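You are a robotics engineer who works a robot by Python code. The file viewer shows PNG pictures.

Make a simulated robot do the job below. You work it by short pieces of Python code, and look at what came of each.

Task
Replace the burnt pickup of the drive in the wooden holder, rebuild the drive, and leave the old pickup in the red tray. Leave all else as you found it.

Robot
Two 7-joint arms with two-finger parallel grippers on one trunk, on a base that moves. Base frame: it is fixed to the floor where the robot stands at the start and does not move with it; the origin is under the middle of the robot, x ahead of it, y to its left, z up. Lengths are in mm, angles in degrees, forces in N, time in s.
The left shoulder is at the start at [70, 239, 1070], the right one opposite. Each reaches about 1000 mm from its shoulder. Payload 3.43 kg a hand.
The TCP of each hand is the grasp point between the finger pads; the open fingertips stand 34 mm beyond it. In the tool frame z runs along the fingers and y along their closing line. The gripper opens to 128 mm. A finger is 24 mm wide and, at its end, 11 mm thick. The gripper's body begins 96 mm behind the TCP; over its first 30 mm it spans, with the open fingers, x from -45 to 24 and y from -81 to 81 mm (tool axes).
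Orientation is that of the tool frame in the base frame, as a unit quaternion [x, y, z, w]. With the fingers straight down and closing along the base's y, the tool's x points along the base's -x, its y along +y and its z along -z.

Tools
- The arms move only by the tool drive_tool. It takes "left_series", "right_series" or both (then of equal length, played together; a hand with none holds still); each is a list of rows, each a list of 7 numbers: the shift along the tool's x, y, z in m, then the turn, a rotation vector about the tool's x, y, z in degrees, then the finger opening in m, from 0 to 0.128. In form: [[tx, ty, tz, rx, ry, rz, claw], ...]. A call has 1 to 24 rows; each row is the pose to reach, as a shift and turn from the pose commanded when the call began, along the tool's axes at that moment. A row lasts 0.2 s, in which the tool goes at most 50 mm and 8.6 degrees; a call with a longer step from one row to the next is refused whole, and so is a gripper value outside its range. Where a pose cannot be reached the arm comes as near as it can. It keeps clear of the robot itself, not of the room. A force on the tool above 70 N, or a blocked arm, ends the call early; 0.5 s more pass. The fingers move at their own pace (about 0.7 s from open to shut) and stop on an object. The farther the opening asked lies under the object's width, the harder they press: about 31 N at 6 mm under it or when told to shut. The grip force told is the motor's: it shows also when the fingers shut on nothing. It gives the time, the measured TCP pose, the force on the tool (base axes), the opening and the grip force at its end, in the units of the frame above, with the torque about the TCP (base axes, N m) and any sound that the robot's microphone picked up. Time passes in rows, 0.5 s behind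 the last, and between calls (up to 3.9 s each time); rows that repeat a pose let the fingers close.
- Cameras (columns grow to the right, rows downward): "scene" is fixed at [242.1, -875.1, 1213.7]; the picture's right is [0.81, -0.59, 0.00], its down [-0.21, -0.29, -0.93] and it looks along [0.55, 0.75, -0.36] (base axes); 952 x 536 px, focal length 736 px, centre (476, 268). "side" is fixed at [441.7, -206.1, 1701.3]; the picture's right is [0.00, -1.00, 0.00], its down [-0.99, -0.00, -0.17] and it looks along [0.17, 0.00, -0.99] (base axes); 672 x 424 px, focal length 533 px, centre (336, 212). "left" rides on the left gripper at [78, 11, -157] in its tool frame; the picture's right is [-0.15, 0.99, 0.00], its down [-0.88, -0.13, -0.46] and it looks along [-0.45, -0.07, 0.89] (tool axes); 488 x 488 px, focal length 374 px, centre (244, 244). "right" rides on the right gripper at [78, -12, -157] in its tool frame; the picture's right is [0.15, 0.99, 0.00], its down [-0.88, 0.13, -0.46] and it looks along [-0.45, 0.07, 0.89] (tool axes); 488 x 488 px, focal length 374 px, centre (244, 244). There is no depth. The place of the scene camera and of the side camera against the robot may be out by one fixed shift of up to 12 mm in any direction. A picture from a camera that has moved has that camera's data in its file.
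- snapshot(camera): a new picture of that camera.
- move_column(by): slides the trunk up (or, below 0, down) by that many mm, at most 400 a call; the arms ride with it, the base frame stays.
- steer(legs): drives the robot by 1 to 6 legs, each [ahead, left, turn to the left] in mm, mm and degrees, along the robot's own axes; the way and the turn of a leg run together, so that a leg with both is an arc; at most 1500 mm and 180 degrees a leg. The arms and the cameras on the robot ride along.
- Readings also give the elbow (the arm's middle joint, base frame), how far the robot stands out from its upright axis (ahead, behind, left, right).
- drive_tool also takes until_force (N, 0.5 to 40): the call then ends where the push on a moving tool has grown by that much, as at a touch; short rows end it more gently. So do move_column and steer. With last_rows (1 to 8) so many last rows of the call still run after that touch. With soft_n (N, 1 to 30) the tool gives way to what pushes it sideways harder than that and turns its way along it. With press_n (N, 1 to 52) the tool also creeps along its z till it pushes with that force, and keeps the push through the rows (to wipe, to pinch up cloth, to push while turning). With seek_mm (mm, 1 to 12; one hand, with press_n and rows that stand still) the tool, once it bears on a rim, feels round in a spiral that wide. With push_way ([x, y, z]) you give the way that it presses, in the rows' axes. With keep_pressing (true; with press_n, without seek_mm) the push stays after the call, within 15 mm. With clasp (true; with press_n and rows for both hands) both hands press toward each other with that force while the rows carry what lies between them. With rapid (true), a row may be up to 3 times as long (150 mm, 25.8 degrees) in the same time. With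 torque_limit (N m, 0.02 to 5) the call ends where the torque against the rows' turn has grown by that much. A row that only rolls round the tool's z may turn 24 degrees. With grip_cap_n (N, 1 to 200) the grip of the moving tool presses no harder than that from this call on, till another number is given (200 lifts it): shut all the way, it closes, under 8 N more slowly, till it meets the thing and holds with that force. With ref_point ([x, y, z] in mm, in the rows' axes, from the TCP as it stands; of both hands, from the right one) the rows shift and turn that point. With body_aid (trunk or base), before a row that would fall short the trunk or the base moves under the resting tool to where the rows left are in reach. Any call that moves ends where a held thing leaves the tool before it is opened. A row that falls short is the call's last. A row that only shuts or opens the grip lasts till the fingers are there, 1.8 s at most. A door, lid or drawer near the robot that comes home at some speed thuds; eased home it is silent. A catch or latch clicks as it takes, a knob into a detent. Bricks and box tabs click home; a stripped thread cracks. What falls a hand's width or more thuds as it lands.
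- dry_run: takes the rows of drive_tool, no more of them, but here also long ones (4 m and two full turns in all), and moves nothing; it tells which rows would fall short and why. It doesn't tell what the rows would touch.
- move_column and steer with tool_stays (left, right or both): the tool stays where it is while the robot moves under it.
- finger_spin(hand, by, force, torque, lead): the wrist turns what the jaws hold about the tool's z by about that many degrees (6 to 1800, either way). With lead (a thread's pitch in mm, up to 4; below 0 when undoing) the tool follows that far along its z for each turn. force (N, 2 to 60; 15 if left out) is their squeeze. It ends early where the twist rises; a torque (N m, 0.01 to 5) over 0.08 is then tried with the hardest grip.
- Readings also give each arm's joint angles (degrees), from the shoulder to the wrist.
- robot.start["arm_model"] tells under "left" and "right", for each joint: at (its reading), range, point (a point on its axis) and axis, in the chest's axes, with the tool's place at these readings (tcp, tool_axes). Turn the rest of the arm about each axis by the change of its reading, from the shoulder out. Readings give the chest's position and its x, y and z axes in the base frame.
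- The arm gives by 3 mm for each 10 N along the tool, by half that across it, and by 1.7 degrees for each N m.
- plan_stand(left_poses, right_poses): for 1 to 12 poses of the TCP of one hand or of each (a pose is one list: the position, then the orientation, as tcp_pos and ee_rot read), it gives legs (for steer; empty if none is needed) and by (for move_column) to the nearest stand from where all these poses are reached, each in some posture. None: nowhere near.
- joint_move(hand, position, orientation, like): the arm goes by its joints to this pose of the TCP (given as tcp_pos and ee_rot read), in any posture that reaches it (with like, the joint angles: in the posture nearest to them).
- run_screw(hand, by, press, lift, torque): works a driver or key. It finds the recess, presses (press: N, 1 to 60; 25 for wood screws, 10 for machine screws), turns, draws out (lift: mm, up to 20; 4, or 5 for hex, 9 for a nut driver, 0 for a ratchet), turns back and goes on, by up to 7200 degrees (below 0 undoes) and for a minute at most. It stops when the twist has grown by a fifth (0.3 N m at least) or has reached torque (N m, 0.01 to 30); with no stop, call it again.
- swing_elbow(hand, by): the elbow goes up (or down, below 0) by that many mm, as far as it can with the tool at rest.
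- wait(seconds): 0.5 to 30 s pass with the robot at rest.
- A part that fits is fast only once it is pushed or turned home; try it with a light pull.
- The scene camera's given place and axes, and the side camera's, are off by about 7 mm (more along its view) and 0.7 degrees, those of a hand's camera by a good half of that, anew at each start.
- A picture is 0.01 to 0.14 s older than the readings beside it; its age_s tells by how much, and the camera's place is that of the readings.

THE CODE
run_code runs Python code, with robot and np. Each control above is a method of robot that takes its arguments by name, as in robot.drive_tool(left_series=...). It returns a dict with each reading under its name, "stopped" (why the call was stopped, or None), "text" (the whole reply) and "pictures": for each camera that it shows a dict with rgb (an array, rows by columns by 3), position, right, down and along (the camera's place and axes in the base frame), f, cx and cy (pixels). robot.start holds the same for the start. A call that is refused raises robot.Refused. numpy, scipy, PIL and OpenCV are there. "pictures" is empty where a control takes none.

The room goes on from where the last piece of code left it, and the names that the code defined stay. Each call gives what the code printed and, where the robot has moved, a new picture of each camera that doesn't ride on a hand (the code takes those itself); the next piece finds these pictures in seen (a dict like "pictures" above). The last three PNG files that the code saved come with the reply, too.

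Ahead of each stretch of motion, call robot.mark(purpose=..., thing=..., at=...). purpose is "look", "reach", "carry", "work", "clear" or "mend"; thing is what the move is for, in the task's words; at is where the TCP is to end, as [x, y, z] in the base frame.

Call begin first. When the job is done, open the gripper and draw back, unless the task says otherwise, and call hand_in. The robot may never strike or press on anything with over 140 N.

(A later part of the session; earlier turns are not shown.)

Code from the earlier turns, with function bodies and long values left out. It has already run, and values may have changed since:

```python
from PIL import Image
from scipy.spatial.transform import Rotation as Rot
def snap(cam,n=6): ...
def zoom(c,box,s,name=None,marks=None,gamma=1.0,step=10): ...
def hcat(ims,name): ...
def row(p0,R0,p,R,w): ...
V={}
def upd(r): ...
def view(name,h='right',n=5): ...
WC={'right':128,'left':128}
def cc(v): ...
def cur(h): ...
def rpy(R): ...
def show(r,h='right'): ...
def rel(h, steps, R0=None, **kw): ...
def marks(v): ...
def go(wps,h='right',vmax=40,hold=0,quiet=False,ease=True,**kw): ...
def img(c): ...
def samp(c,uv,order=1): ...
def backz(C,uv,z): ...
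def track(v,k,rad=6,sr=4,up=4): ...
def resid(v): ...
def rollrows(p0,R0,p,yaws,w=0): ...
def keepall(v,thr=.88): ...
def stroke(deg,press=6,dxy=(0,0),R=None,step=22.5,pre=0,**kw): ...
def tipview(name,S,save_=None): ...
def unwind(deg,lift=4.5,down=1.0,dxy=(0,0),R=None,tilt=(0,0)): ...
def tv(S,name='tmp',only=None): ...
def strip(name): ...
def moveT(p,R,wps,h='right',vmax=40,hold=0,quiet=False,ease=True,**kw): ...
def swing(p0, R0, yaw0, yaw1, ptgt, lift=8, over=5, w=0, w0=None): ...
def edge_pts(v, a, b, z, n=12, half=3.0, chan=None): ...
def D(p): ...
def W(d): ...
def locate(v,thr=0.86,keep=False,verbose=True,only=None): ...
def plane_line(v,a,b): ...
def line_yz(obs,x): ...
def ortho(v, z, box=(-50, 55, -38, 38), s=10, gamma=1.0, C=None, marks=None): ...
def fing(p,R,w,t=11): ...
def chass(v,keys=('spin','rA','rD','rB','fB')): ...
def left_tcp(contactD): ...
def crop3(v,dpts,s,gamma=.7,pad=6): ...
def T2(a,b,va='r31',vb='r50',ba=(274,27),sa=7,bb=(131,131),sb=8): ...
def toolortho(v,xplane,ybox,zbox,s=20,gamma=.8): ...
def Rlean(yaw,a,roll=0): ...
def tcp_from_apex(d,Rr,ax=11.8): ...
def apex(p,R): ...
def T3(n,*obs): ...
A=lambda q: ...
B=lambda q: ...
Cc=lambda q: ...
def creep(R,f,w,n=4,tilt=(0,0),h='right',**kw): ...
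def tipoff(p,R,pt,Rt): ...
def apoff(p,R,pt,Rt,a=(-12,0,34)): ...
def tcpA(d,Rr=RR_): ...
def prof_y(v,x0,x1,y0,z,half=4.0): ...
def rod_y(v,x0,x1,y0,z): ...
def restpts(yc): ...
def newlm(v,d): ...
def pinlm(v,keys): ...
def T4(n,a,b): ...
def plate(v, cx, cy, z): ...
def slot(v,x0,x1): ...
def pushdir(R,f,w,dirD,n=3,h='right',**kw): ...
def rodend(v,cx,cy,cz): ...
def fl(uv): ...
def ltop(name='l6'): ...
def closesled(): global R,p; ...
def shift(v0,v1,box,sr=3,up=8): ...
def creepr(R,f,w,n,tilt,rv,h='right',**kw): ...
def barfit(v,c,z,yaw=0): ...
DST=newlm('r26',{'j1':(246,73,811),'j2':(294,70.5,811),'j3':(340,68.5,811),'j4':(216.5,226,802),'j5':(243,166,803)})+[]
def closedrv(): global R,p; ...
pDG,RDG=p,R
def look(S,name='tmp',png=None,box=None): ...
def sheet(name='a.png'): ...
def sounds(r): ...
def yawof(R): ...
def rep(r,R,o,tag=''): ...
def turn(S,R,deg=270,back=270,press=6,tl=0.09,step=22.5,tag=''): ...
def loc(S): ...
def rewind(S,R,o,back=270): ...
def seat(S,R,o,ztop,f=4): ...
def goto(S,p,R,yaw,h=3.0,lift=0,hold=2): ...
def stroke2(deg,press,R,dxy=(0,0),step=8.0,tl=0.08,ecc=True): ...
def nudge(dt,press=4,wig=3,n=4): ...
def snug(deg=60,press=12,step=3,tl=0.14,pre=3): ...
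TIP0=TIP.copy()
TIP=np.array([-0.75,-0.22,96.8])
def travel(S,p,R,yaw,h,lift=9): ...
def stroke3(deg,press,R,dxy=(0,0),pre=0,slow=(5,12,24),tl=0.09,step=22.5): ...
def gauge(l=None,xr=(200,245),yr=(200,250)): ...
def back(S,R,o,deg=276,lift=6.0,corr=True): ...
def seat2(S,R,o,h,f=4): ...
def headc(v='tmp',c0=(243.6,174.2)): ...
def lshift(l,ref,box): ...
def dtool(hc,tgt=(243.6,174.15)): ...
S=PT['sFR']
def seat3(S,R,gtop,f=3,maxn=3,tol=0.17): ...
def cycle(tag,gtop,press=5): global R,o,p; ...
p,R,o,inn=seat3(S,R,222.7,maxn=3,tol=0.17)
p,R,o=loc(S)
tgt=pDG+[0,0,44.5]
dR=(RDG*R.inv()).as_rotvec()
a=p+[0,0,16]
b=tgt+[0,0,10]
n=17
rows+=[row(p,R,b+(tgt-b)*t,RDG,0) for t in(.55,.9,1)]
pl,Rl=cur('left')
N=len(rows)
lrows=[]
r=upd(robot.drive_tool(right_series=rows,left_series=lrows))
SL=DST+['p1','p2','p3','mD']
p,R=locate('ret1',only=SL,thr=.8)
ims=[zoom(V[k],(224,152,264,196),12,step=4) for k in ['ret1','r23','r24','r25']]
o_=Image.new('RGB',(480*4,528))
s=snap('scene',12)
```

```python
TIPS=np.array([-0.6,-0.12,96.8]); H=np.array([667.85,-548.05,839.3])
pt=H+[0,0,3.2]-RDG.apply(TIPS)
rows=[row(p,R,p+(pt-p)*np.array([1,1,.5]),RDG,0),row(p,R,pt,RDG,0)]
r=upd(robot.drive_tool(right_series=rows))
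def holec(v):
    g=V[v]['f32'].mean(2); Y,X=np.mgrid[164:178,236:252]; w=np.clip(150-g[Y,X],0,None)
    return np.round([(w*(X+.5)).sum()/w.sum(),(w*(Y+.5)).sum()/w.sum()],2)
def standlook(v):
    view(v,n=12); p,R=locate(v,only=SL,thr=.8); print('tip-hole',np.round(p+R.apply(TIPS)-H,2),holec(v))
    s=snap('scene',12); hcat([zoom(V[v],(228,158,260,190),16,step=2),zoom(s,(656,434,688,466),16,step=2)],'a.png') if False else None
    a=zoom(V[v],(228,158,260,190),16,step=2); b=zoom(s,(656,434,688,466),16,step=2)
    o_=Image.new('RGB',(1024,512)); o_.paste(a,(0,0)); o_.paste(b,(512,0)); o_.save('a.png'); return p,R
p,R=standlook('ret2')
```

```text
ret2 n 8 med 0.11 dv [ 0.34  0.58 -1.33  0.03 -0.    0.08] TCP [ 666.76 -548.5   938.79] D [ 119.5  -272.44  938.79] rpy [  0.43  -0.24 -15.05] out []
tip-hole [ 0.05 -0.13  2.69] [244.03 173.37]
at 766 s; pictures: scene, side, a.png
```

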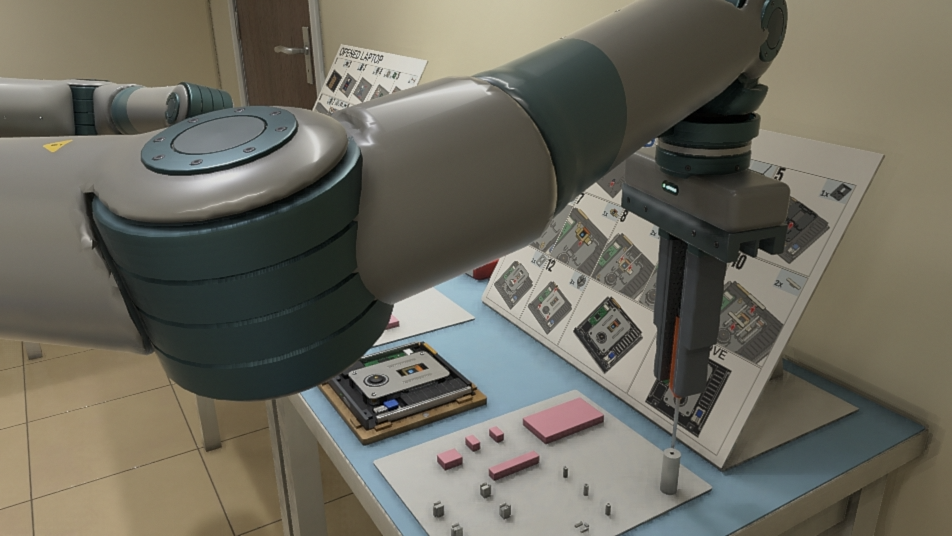

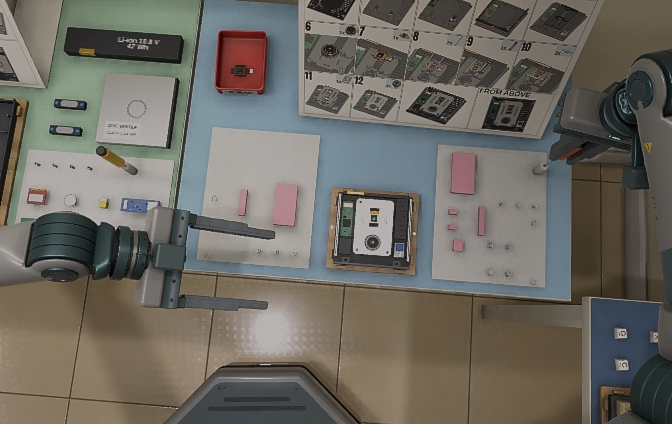

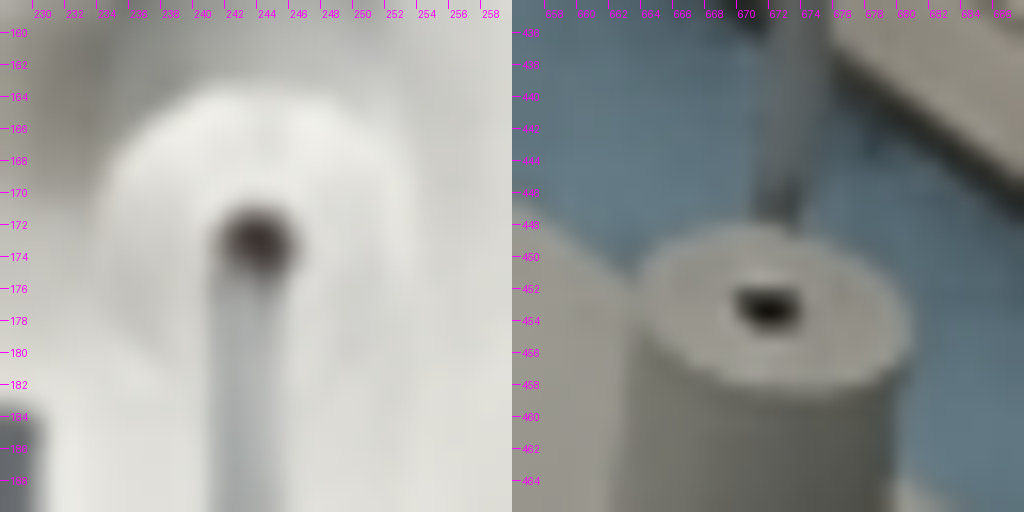

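```python
wy=np.array([0.015,0.11,1.]); wy/=np.linalg.norm(wy)
r=upd(robot.drive_tool(right_series=[[0]*7]*5,press_n=3,push_way=list(wy))); show(r,'right')
p,R=standlook('ret3')
```

```text
t 767.4 pos [ 666.47 -548.34  933.02] rpy [  0.31  -0.34 -15.18] F [0.6, -0.2, -1.0] T [-0.02, -0.02, -0.03] w 15.3 gf 30.9 stopped None
    ["right joints allow a turn about the tool's z of: [320.0, -10.0]"]
ret3 n 7 med 0.12 dv [ 0.3   0.7  -0.27  0.02 -0.01  0.02] TCP [ 666.8  -547.55  932.76] D [ 119.46 -271.48  932.76] rpy [  0.34  -0.34 -15.15] out []
tip-hole [ 0.2   0.63 -3.33] [242.37 175.5 ]
at 767 s; pictures: scene, side, a.png
```

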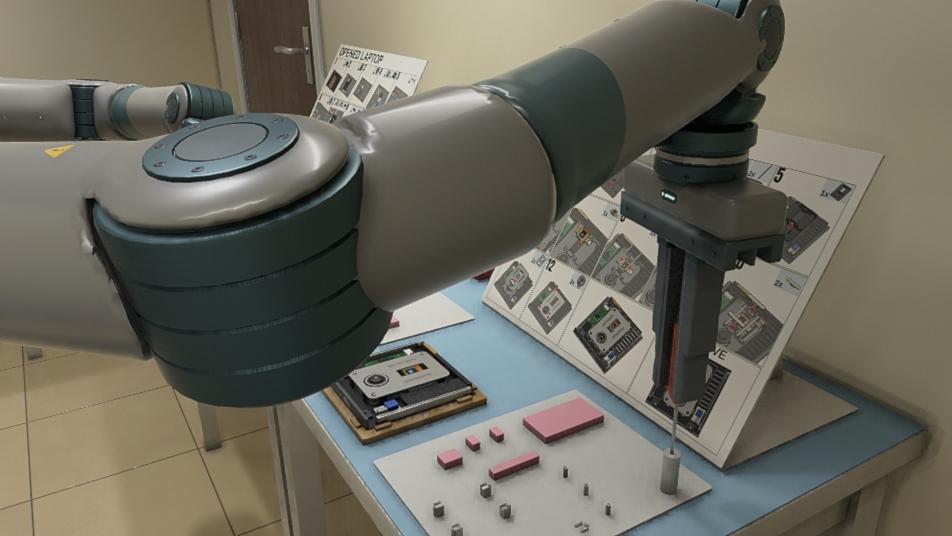

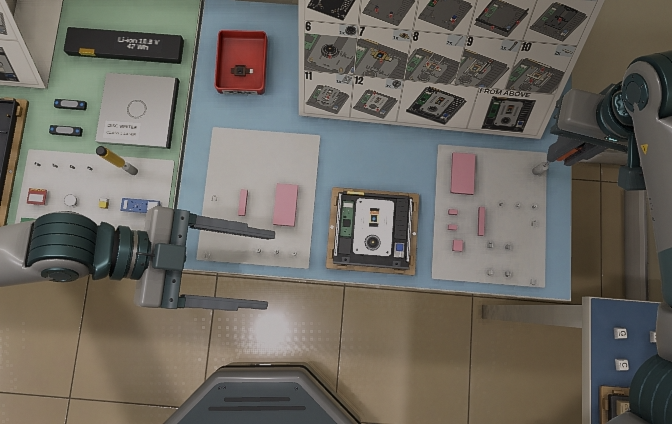

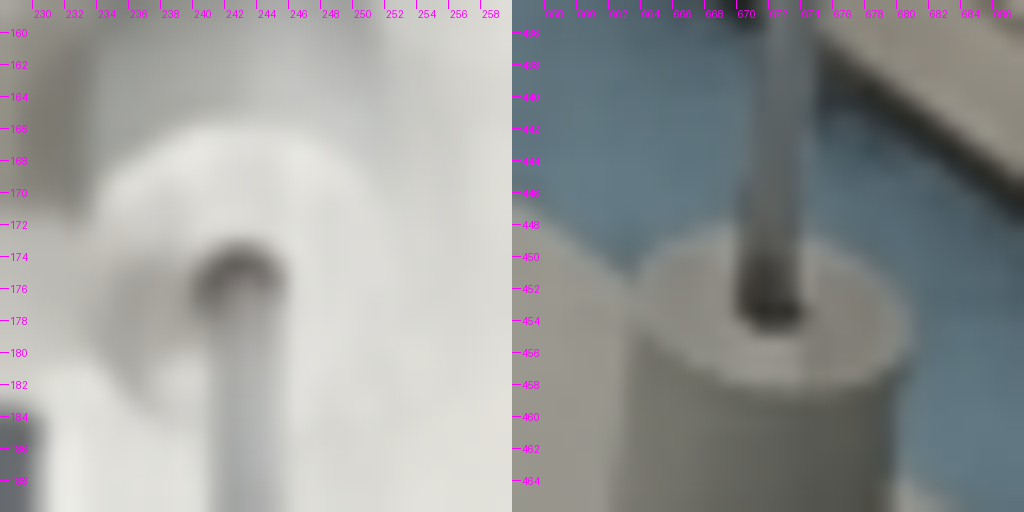

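```python
pt=np.array([666.95,-548.0,897.6])
rows=[row(p,R,np.r_[pt[:2],z],RDG,0) for z in (927,917,908,902,899,897.6)]
r=upd(robot.drive_tool(right_series=rows,until_force=5)); show(r,'right'); print(sounds(r))
view('ret4',n=10); p,R=locate('ret4',only=SL,thr=.8)
o_=Image.new('RGB',(976,488)); o_.paste(Image.fromarray(V['ret4']['rgb']),(0,0)); o_.paste(Image.fromarray(V['dr_grip']['rgb']),(488,0)); o_.save('a.png')
```

```text
t 769.4 pos [ 668.42 -546.99  898.95] rpy [  0.18   0.14 -15.15] F [-3.2, 1.4, 0.1] T [0.08, 0.12, 0.0] w 15.3 gf 30.5 stopped None
    ["right joints allow a turn about the tool's z of: [320.0, -10.0]"]
[]
ret4 n 8 med 0.12 dv [-0.53 -0.84  0.4  -0.04  0.    0.06] TCP [ 667.89 -547.86  899.35] D [ 120.57 -271.7   899.35] rpy [  0.15   0.13 -15.09] out []
at 769 s; pictures: scene, side, a.png
```

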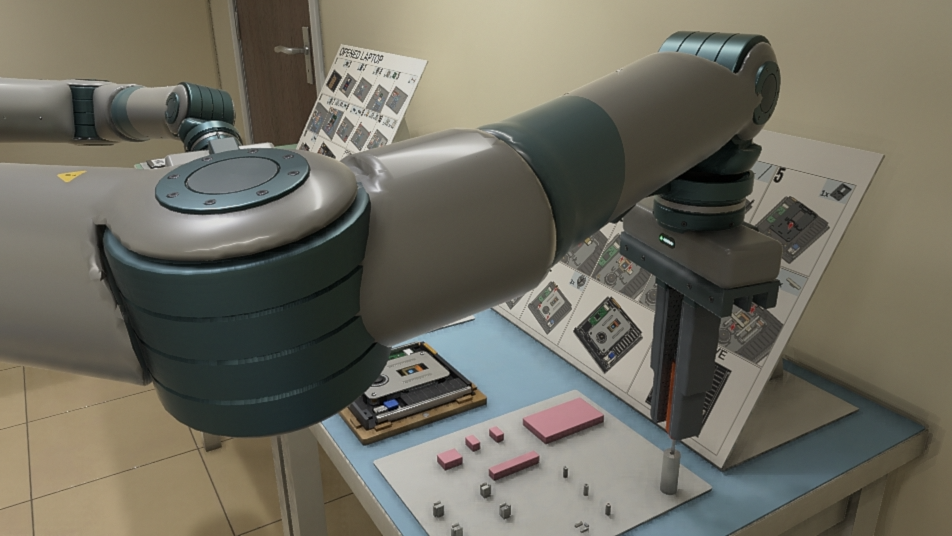

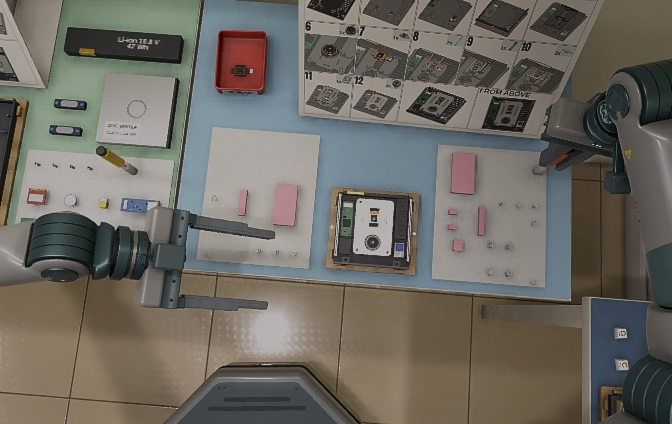

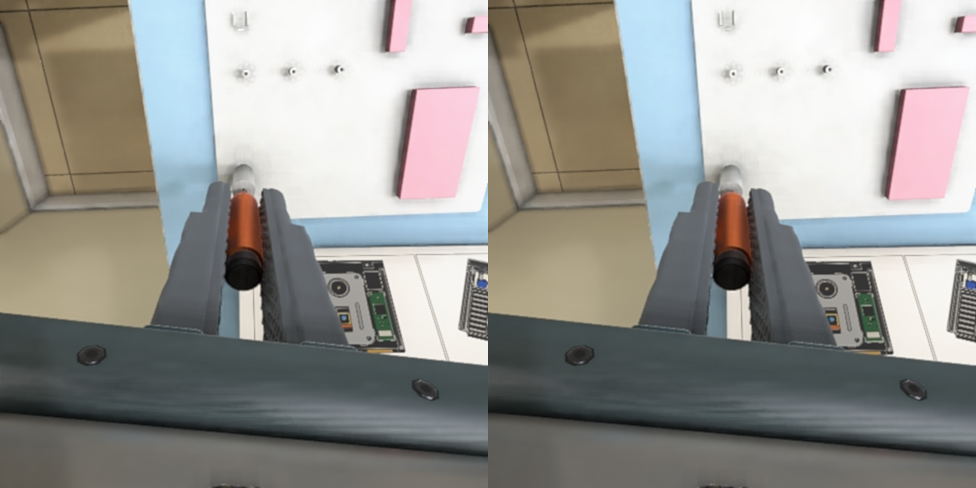

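```python
robot.mark(purpose='clear',thing='screwdriver',at=[560,-520,990])
p1=p+np.array([-0.7,0.25,-1.3]); ax=RDG.apply([1,0,0]); ax[2]=0
rows=[row(p,R,p1,R,0),row(p,R,p1,R,0),row(p,R,p1,R,38),row(p,R,p1,R,38)]
for d,z,w in [(8,1,38),(24,4,42),(45,14,55),(68,34,70),(88,58,82),(102,78,90),(109,89,90),(111,92,90)]:
    rows.append(row(p,R,p1+ax*d+[0,0,z],R,w))
print(robot.dry_run(right_series=rows)['text'])
r=upd(robot.drive_tool(right_series=rows)); WC['right']=90; show(r,'right'); print(sounds(r))
view('fin',n=10); l=snap('left',12)
o_=Image.new('RGB',(976,488)); o_.paste(Image.fromarray(V['fin']['rgb']),(0,0)); o_.paste(Image.fromarray(l['rgb'][::-1,::-1]),(488,0)); o_.save('a.png')
s=snap('scene',16); sd=snap('side',16)
zoom(s,(300,325,500,455),6,'b.png',step=50)
zoom(sd,(190,15,580,300),3,'c.png',step=50)
```

```text
every row is in reach
t 772.3 pos [ 559.98 -518.98  988.59] rpy [  0.14   0.25 -15.18] F [0.1, -0.3, -0.5] T [0.04, -0.02, 0.02] w 90.4 gf 0.1 stopped None
    ["right joints allow a turn about the tool's z of: [310.0, -30.0]"]
[]
at 772 s; pictures: scene, side, a.png, b.png, c.png
```

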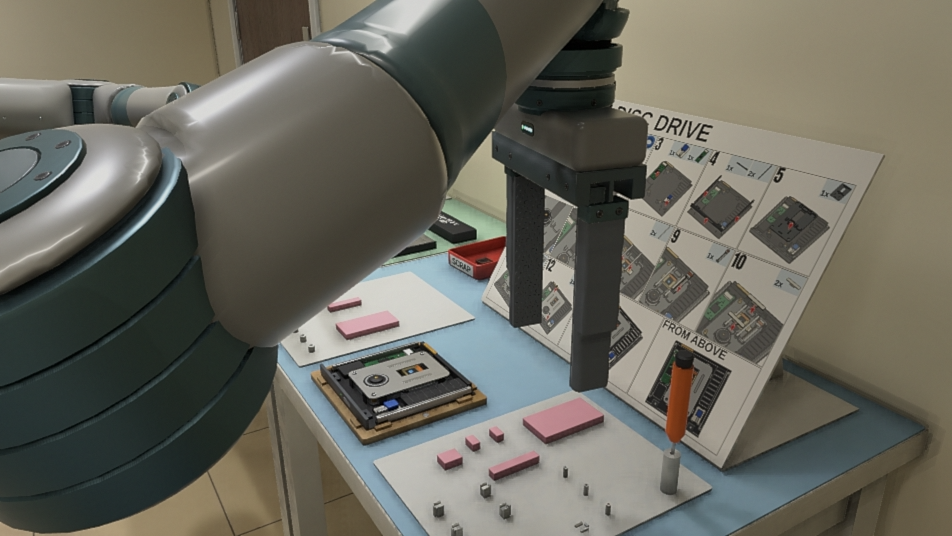

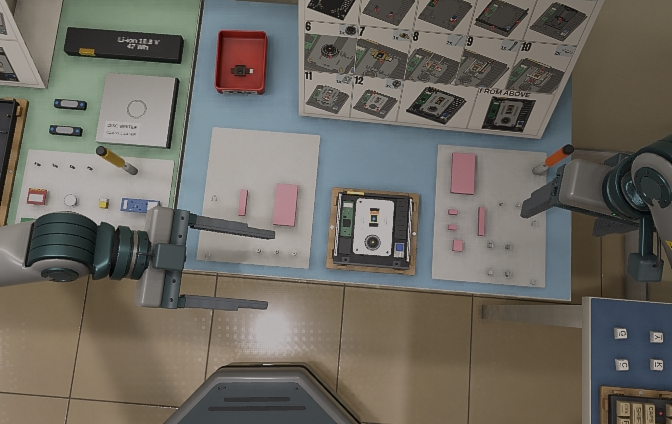

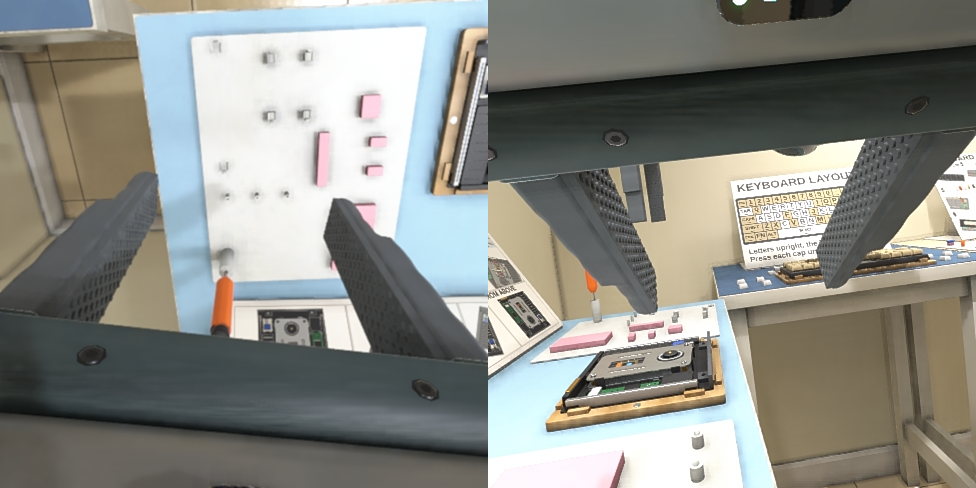

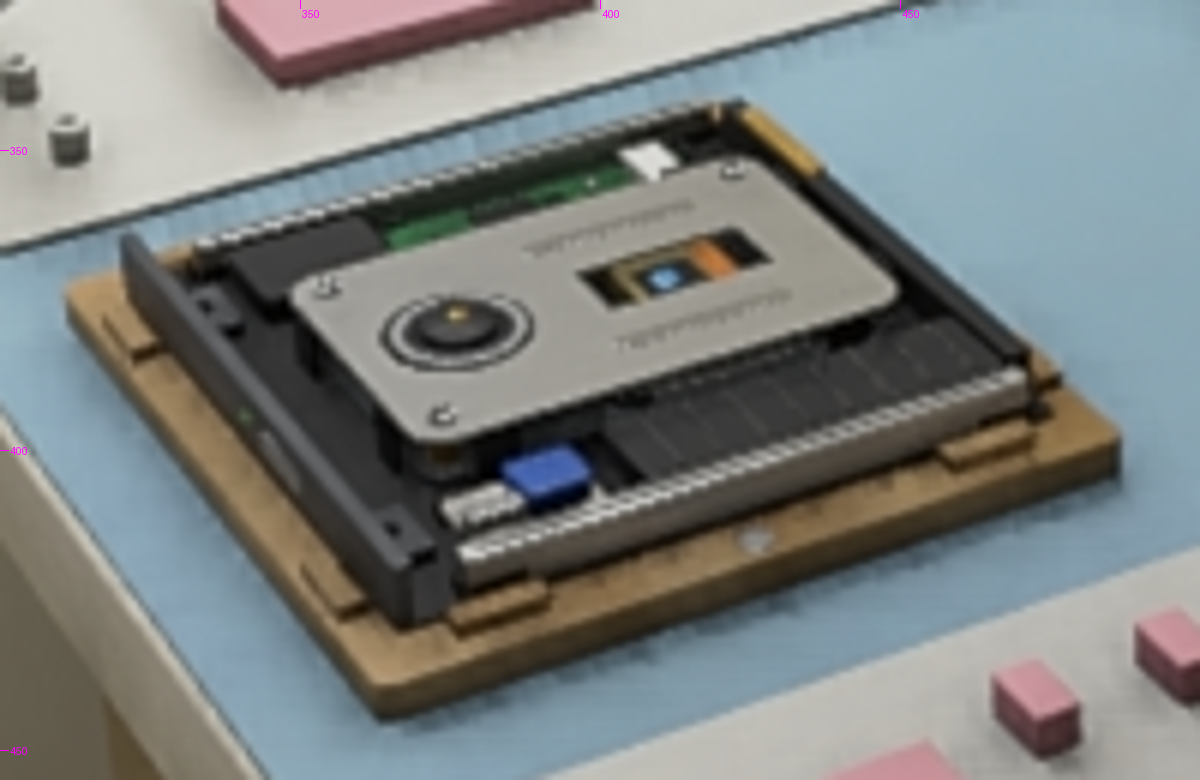

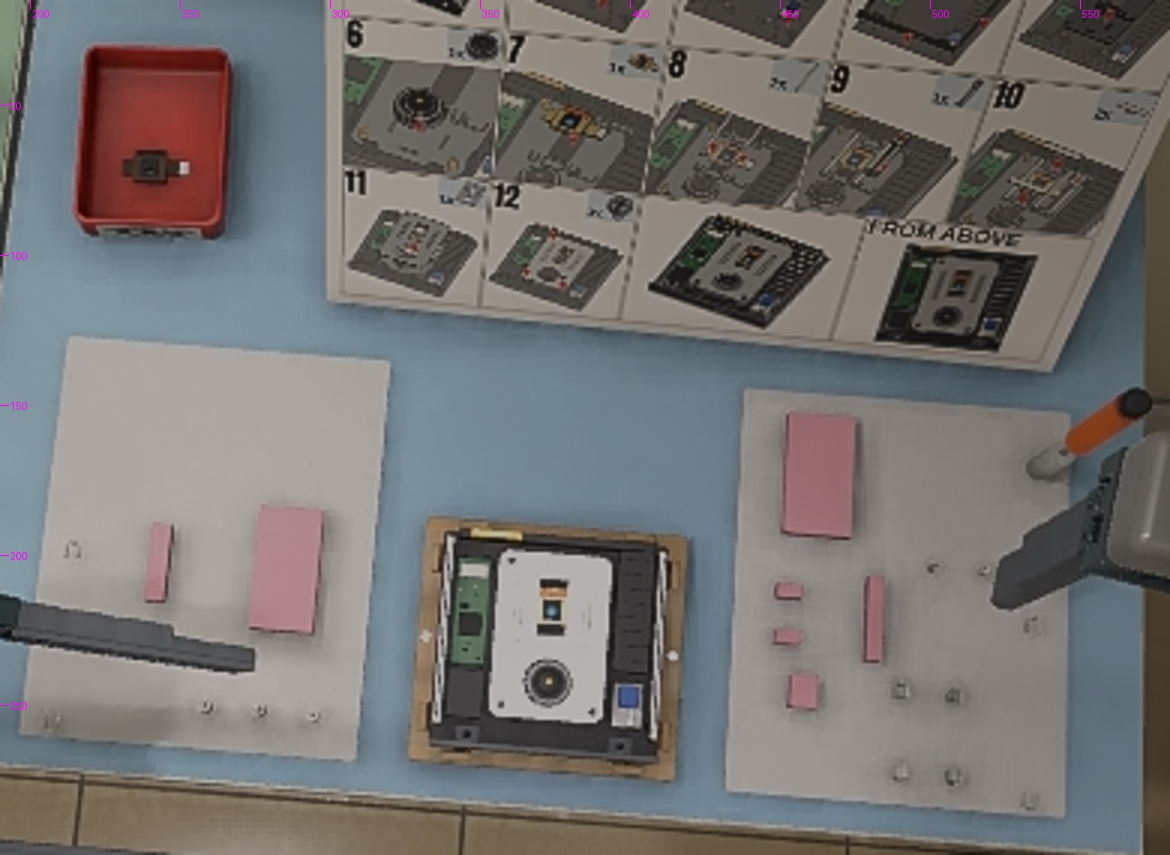

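```python
st=robot.start['pictures']
a=st['scene']['rgb']; b=s['rgb']
o_=Image.new('RGB',(1200,780)); o_.paste(zoom(a,(310,335,490,450),3.33,step=50),(0,0)); o_.paste(zoom(b,(310,335,490,450),3.33,step=50),(600,0))
o_.paste(zoom(st['side']['rgb'],(320,180,428,280),3.9,step=50),(0,388)); o_.paste(zoom(sd['rgb'],(320,180,428,280),3.9,step=50),(600,388)); o_.save('a.png')
o_=Image.new('RGB',(1344,424)); o_.paste(Image.fromarray(st['side']['rgb']),(0,0)); o_.paste(Image.fromarray(sd['rgb']),(672,0)); o_.save('b.png')
zoom(l['f32'][::-1,::-1],(50,325,245,435),6,'c.png',step=50)
```

```text
at 772 s; pictures: a.png, b.png, c.png
```

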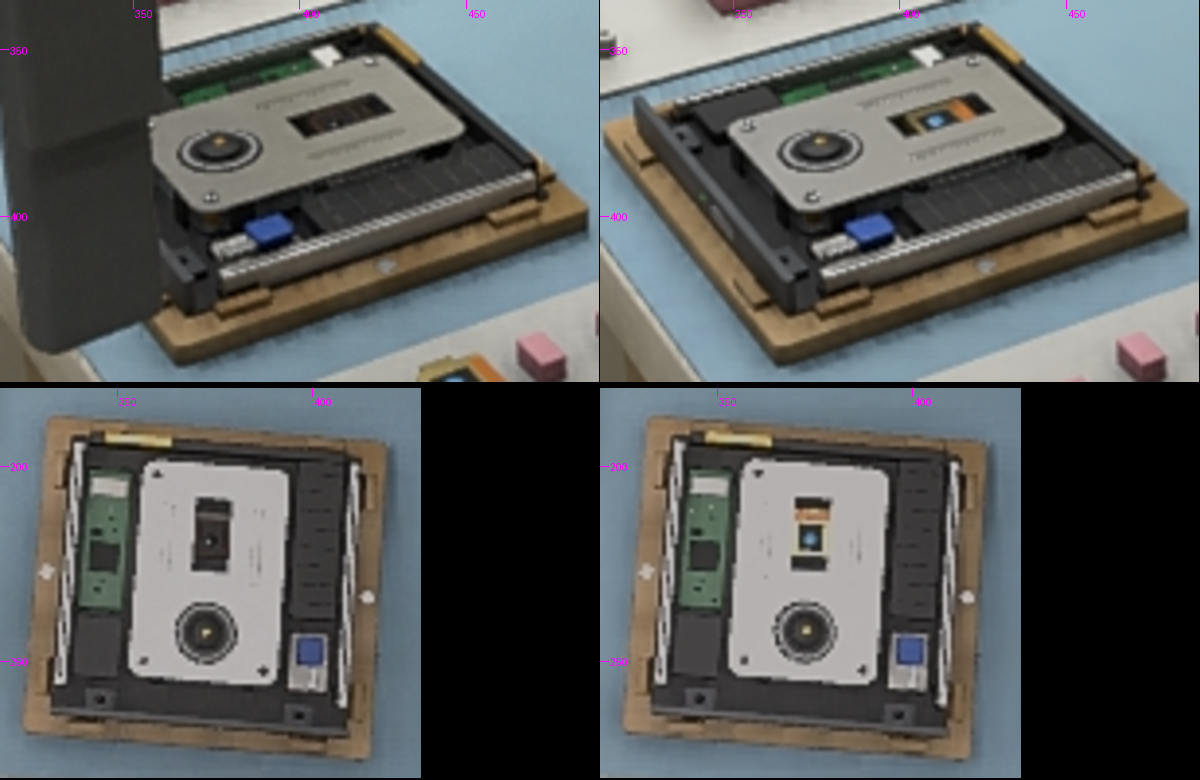

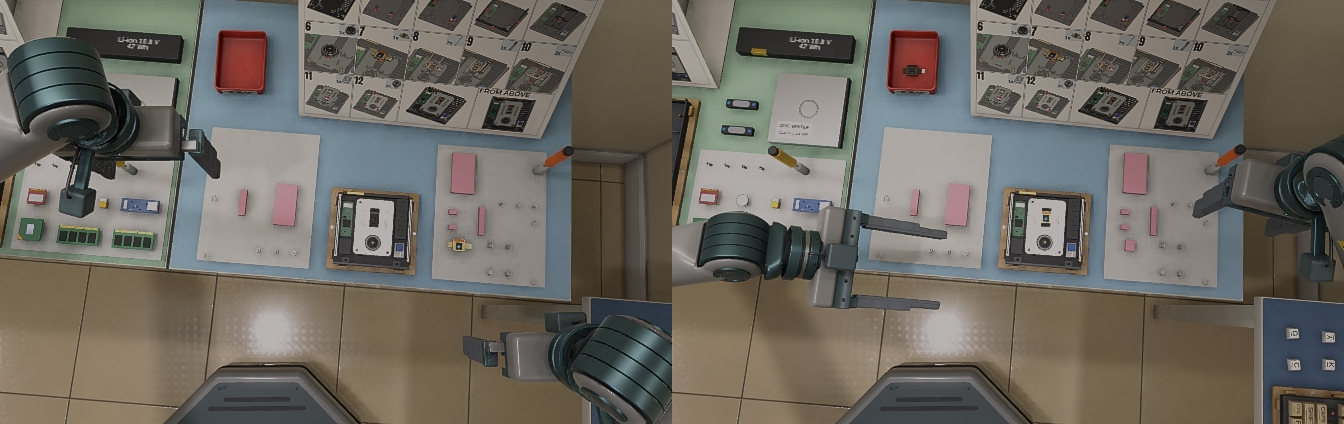

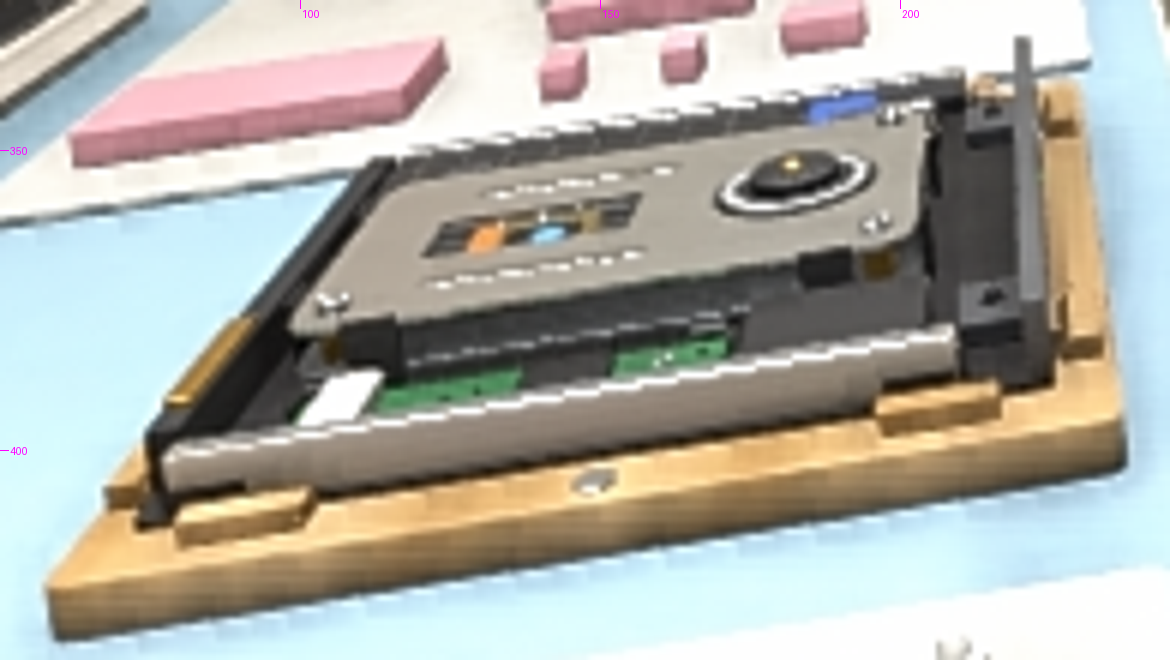

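Request:
hand_in()

```text
Handed in.
```

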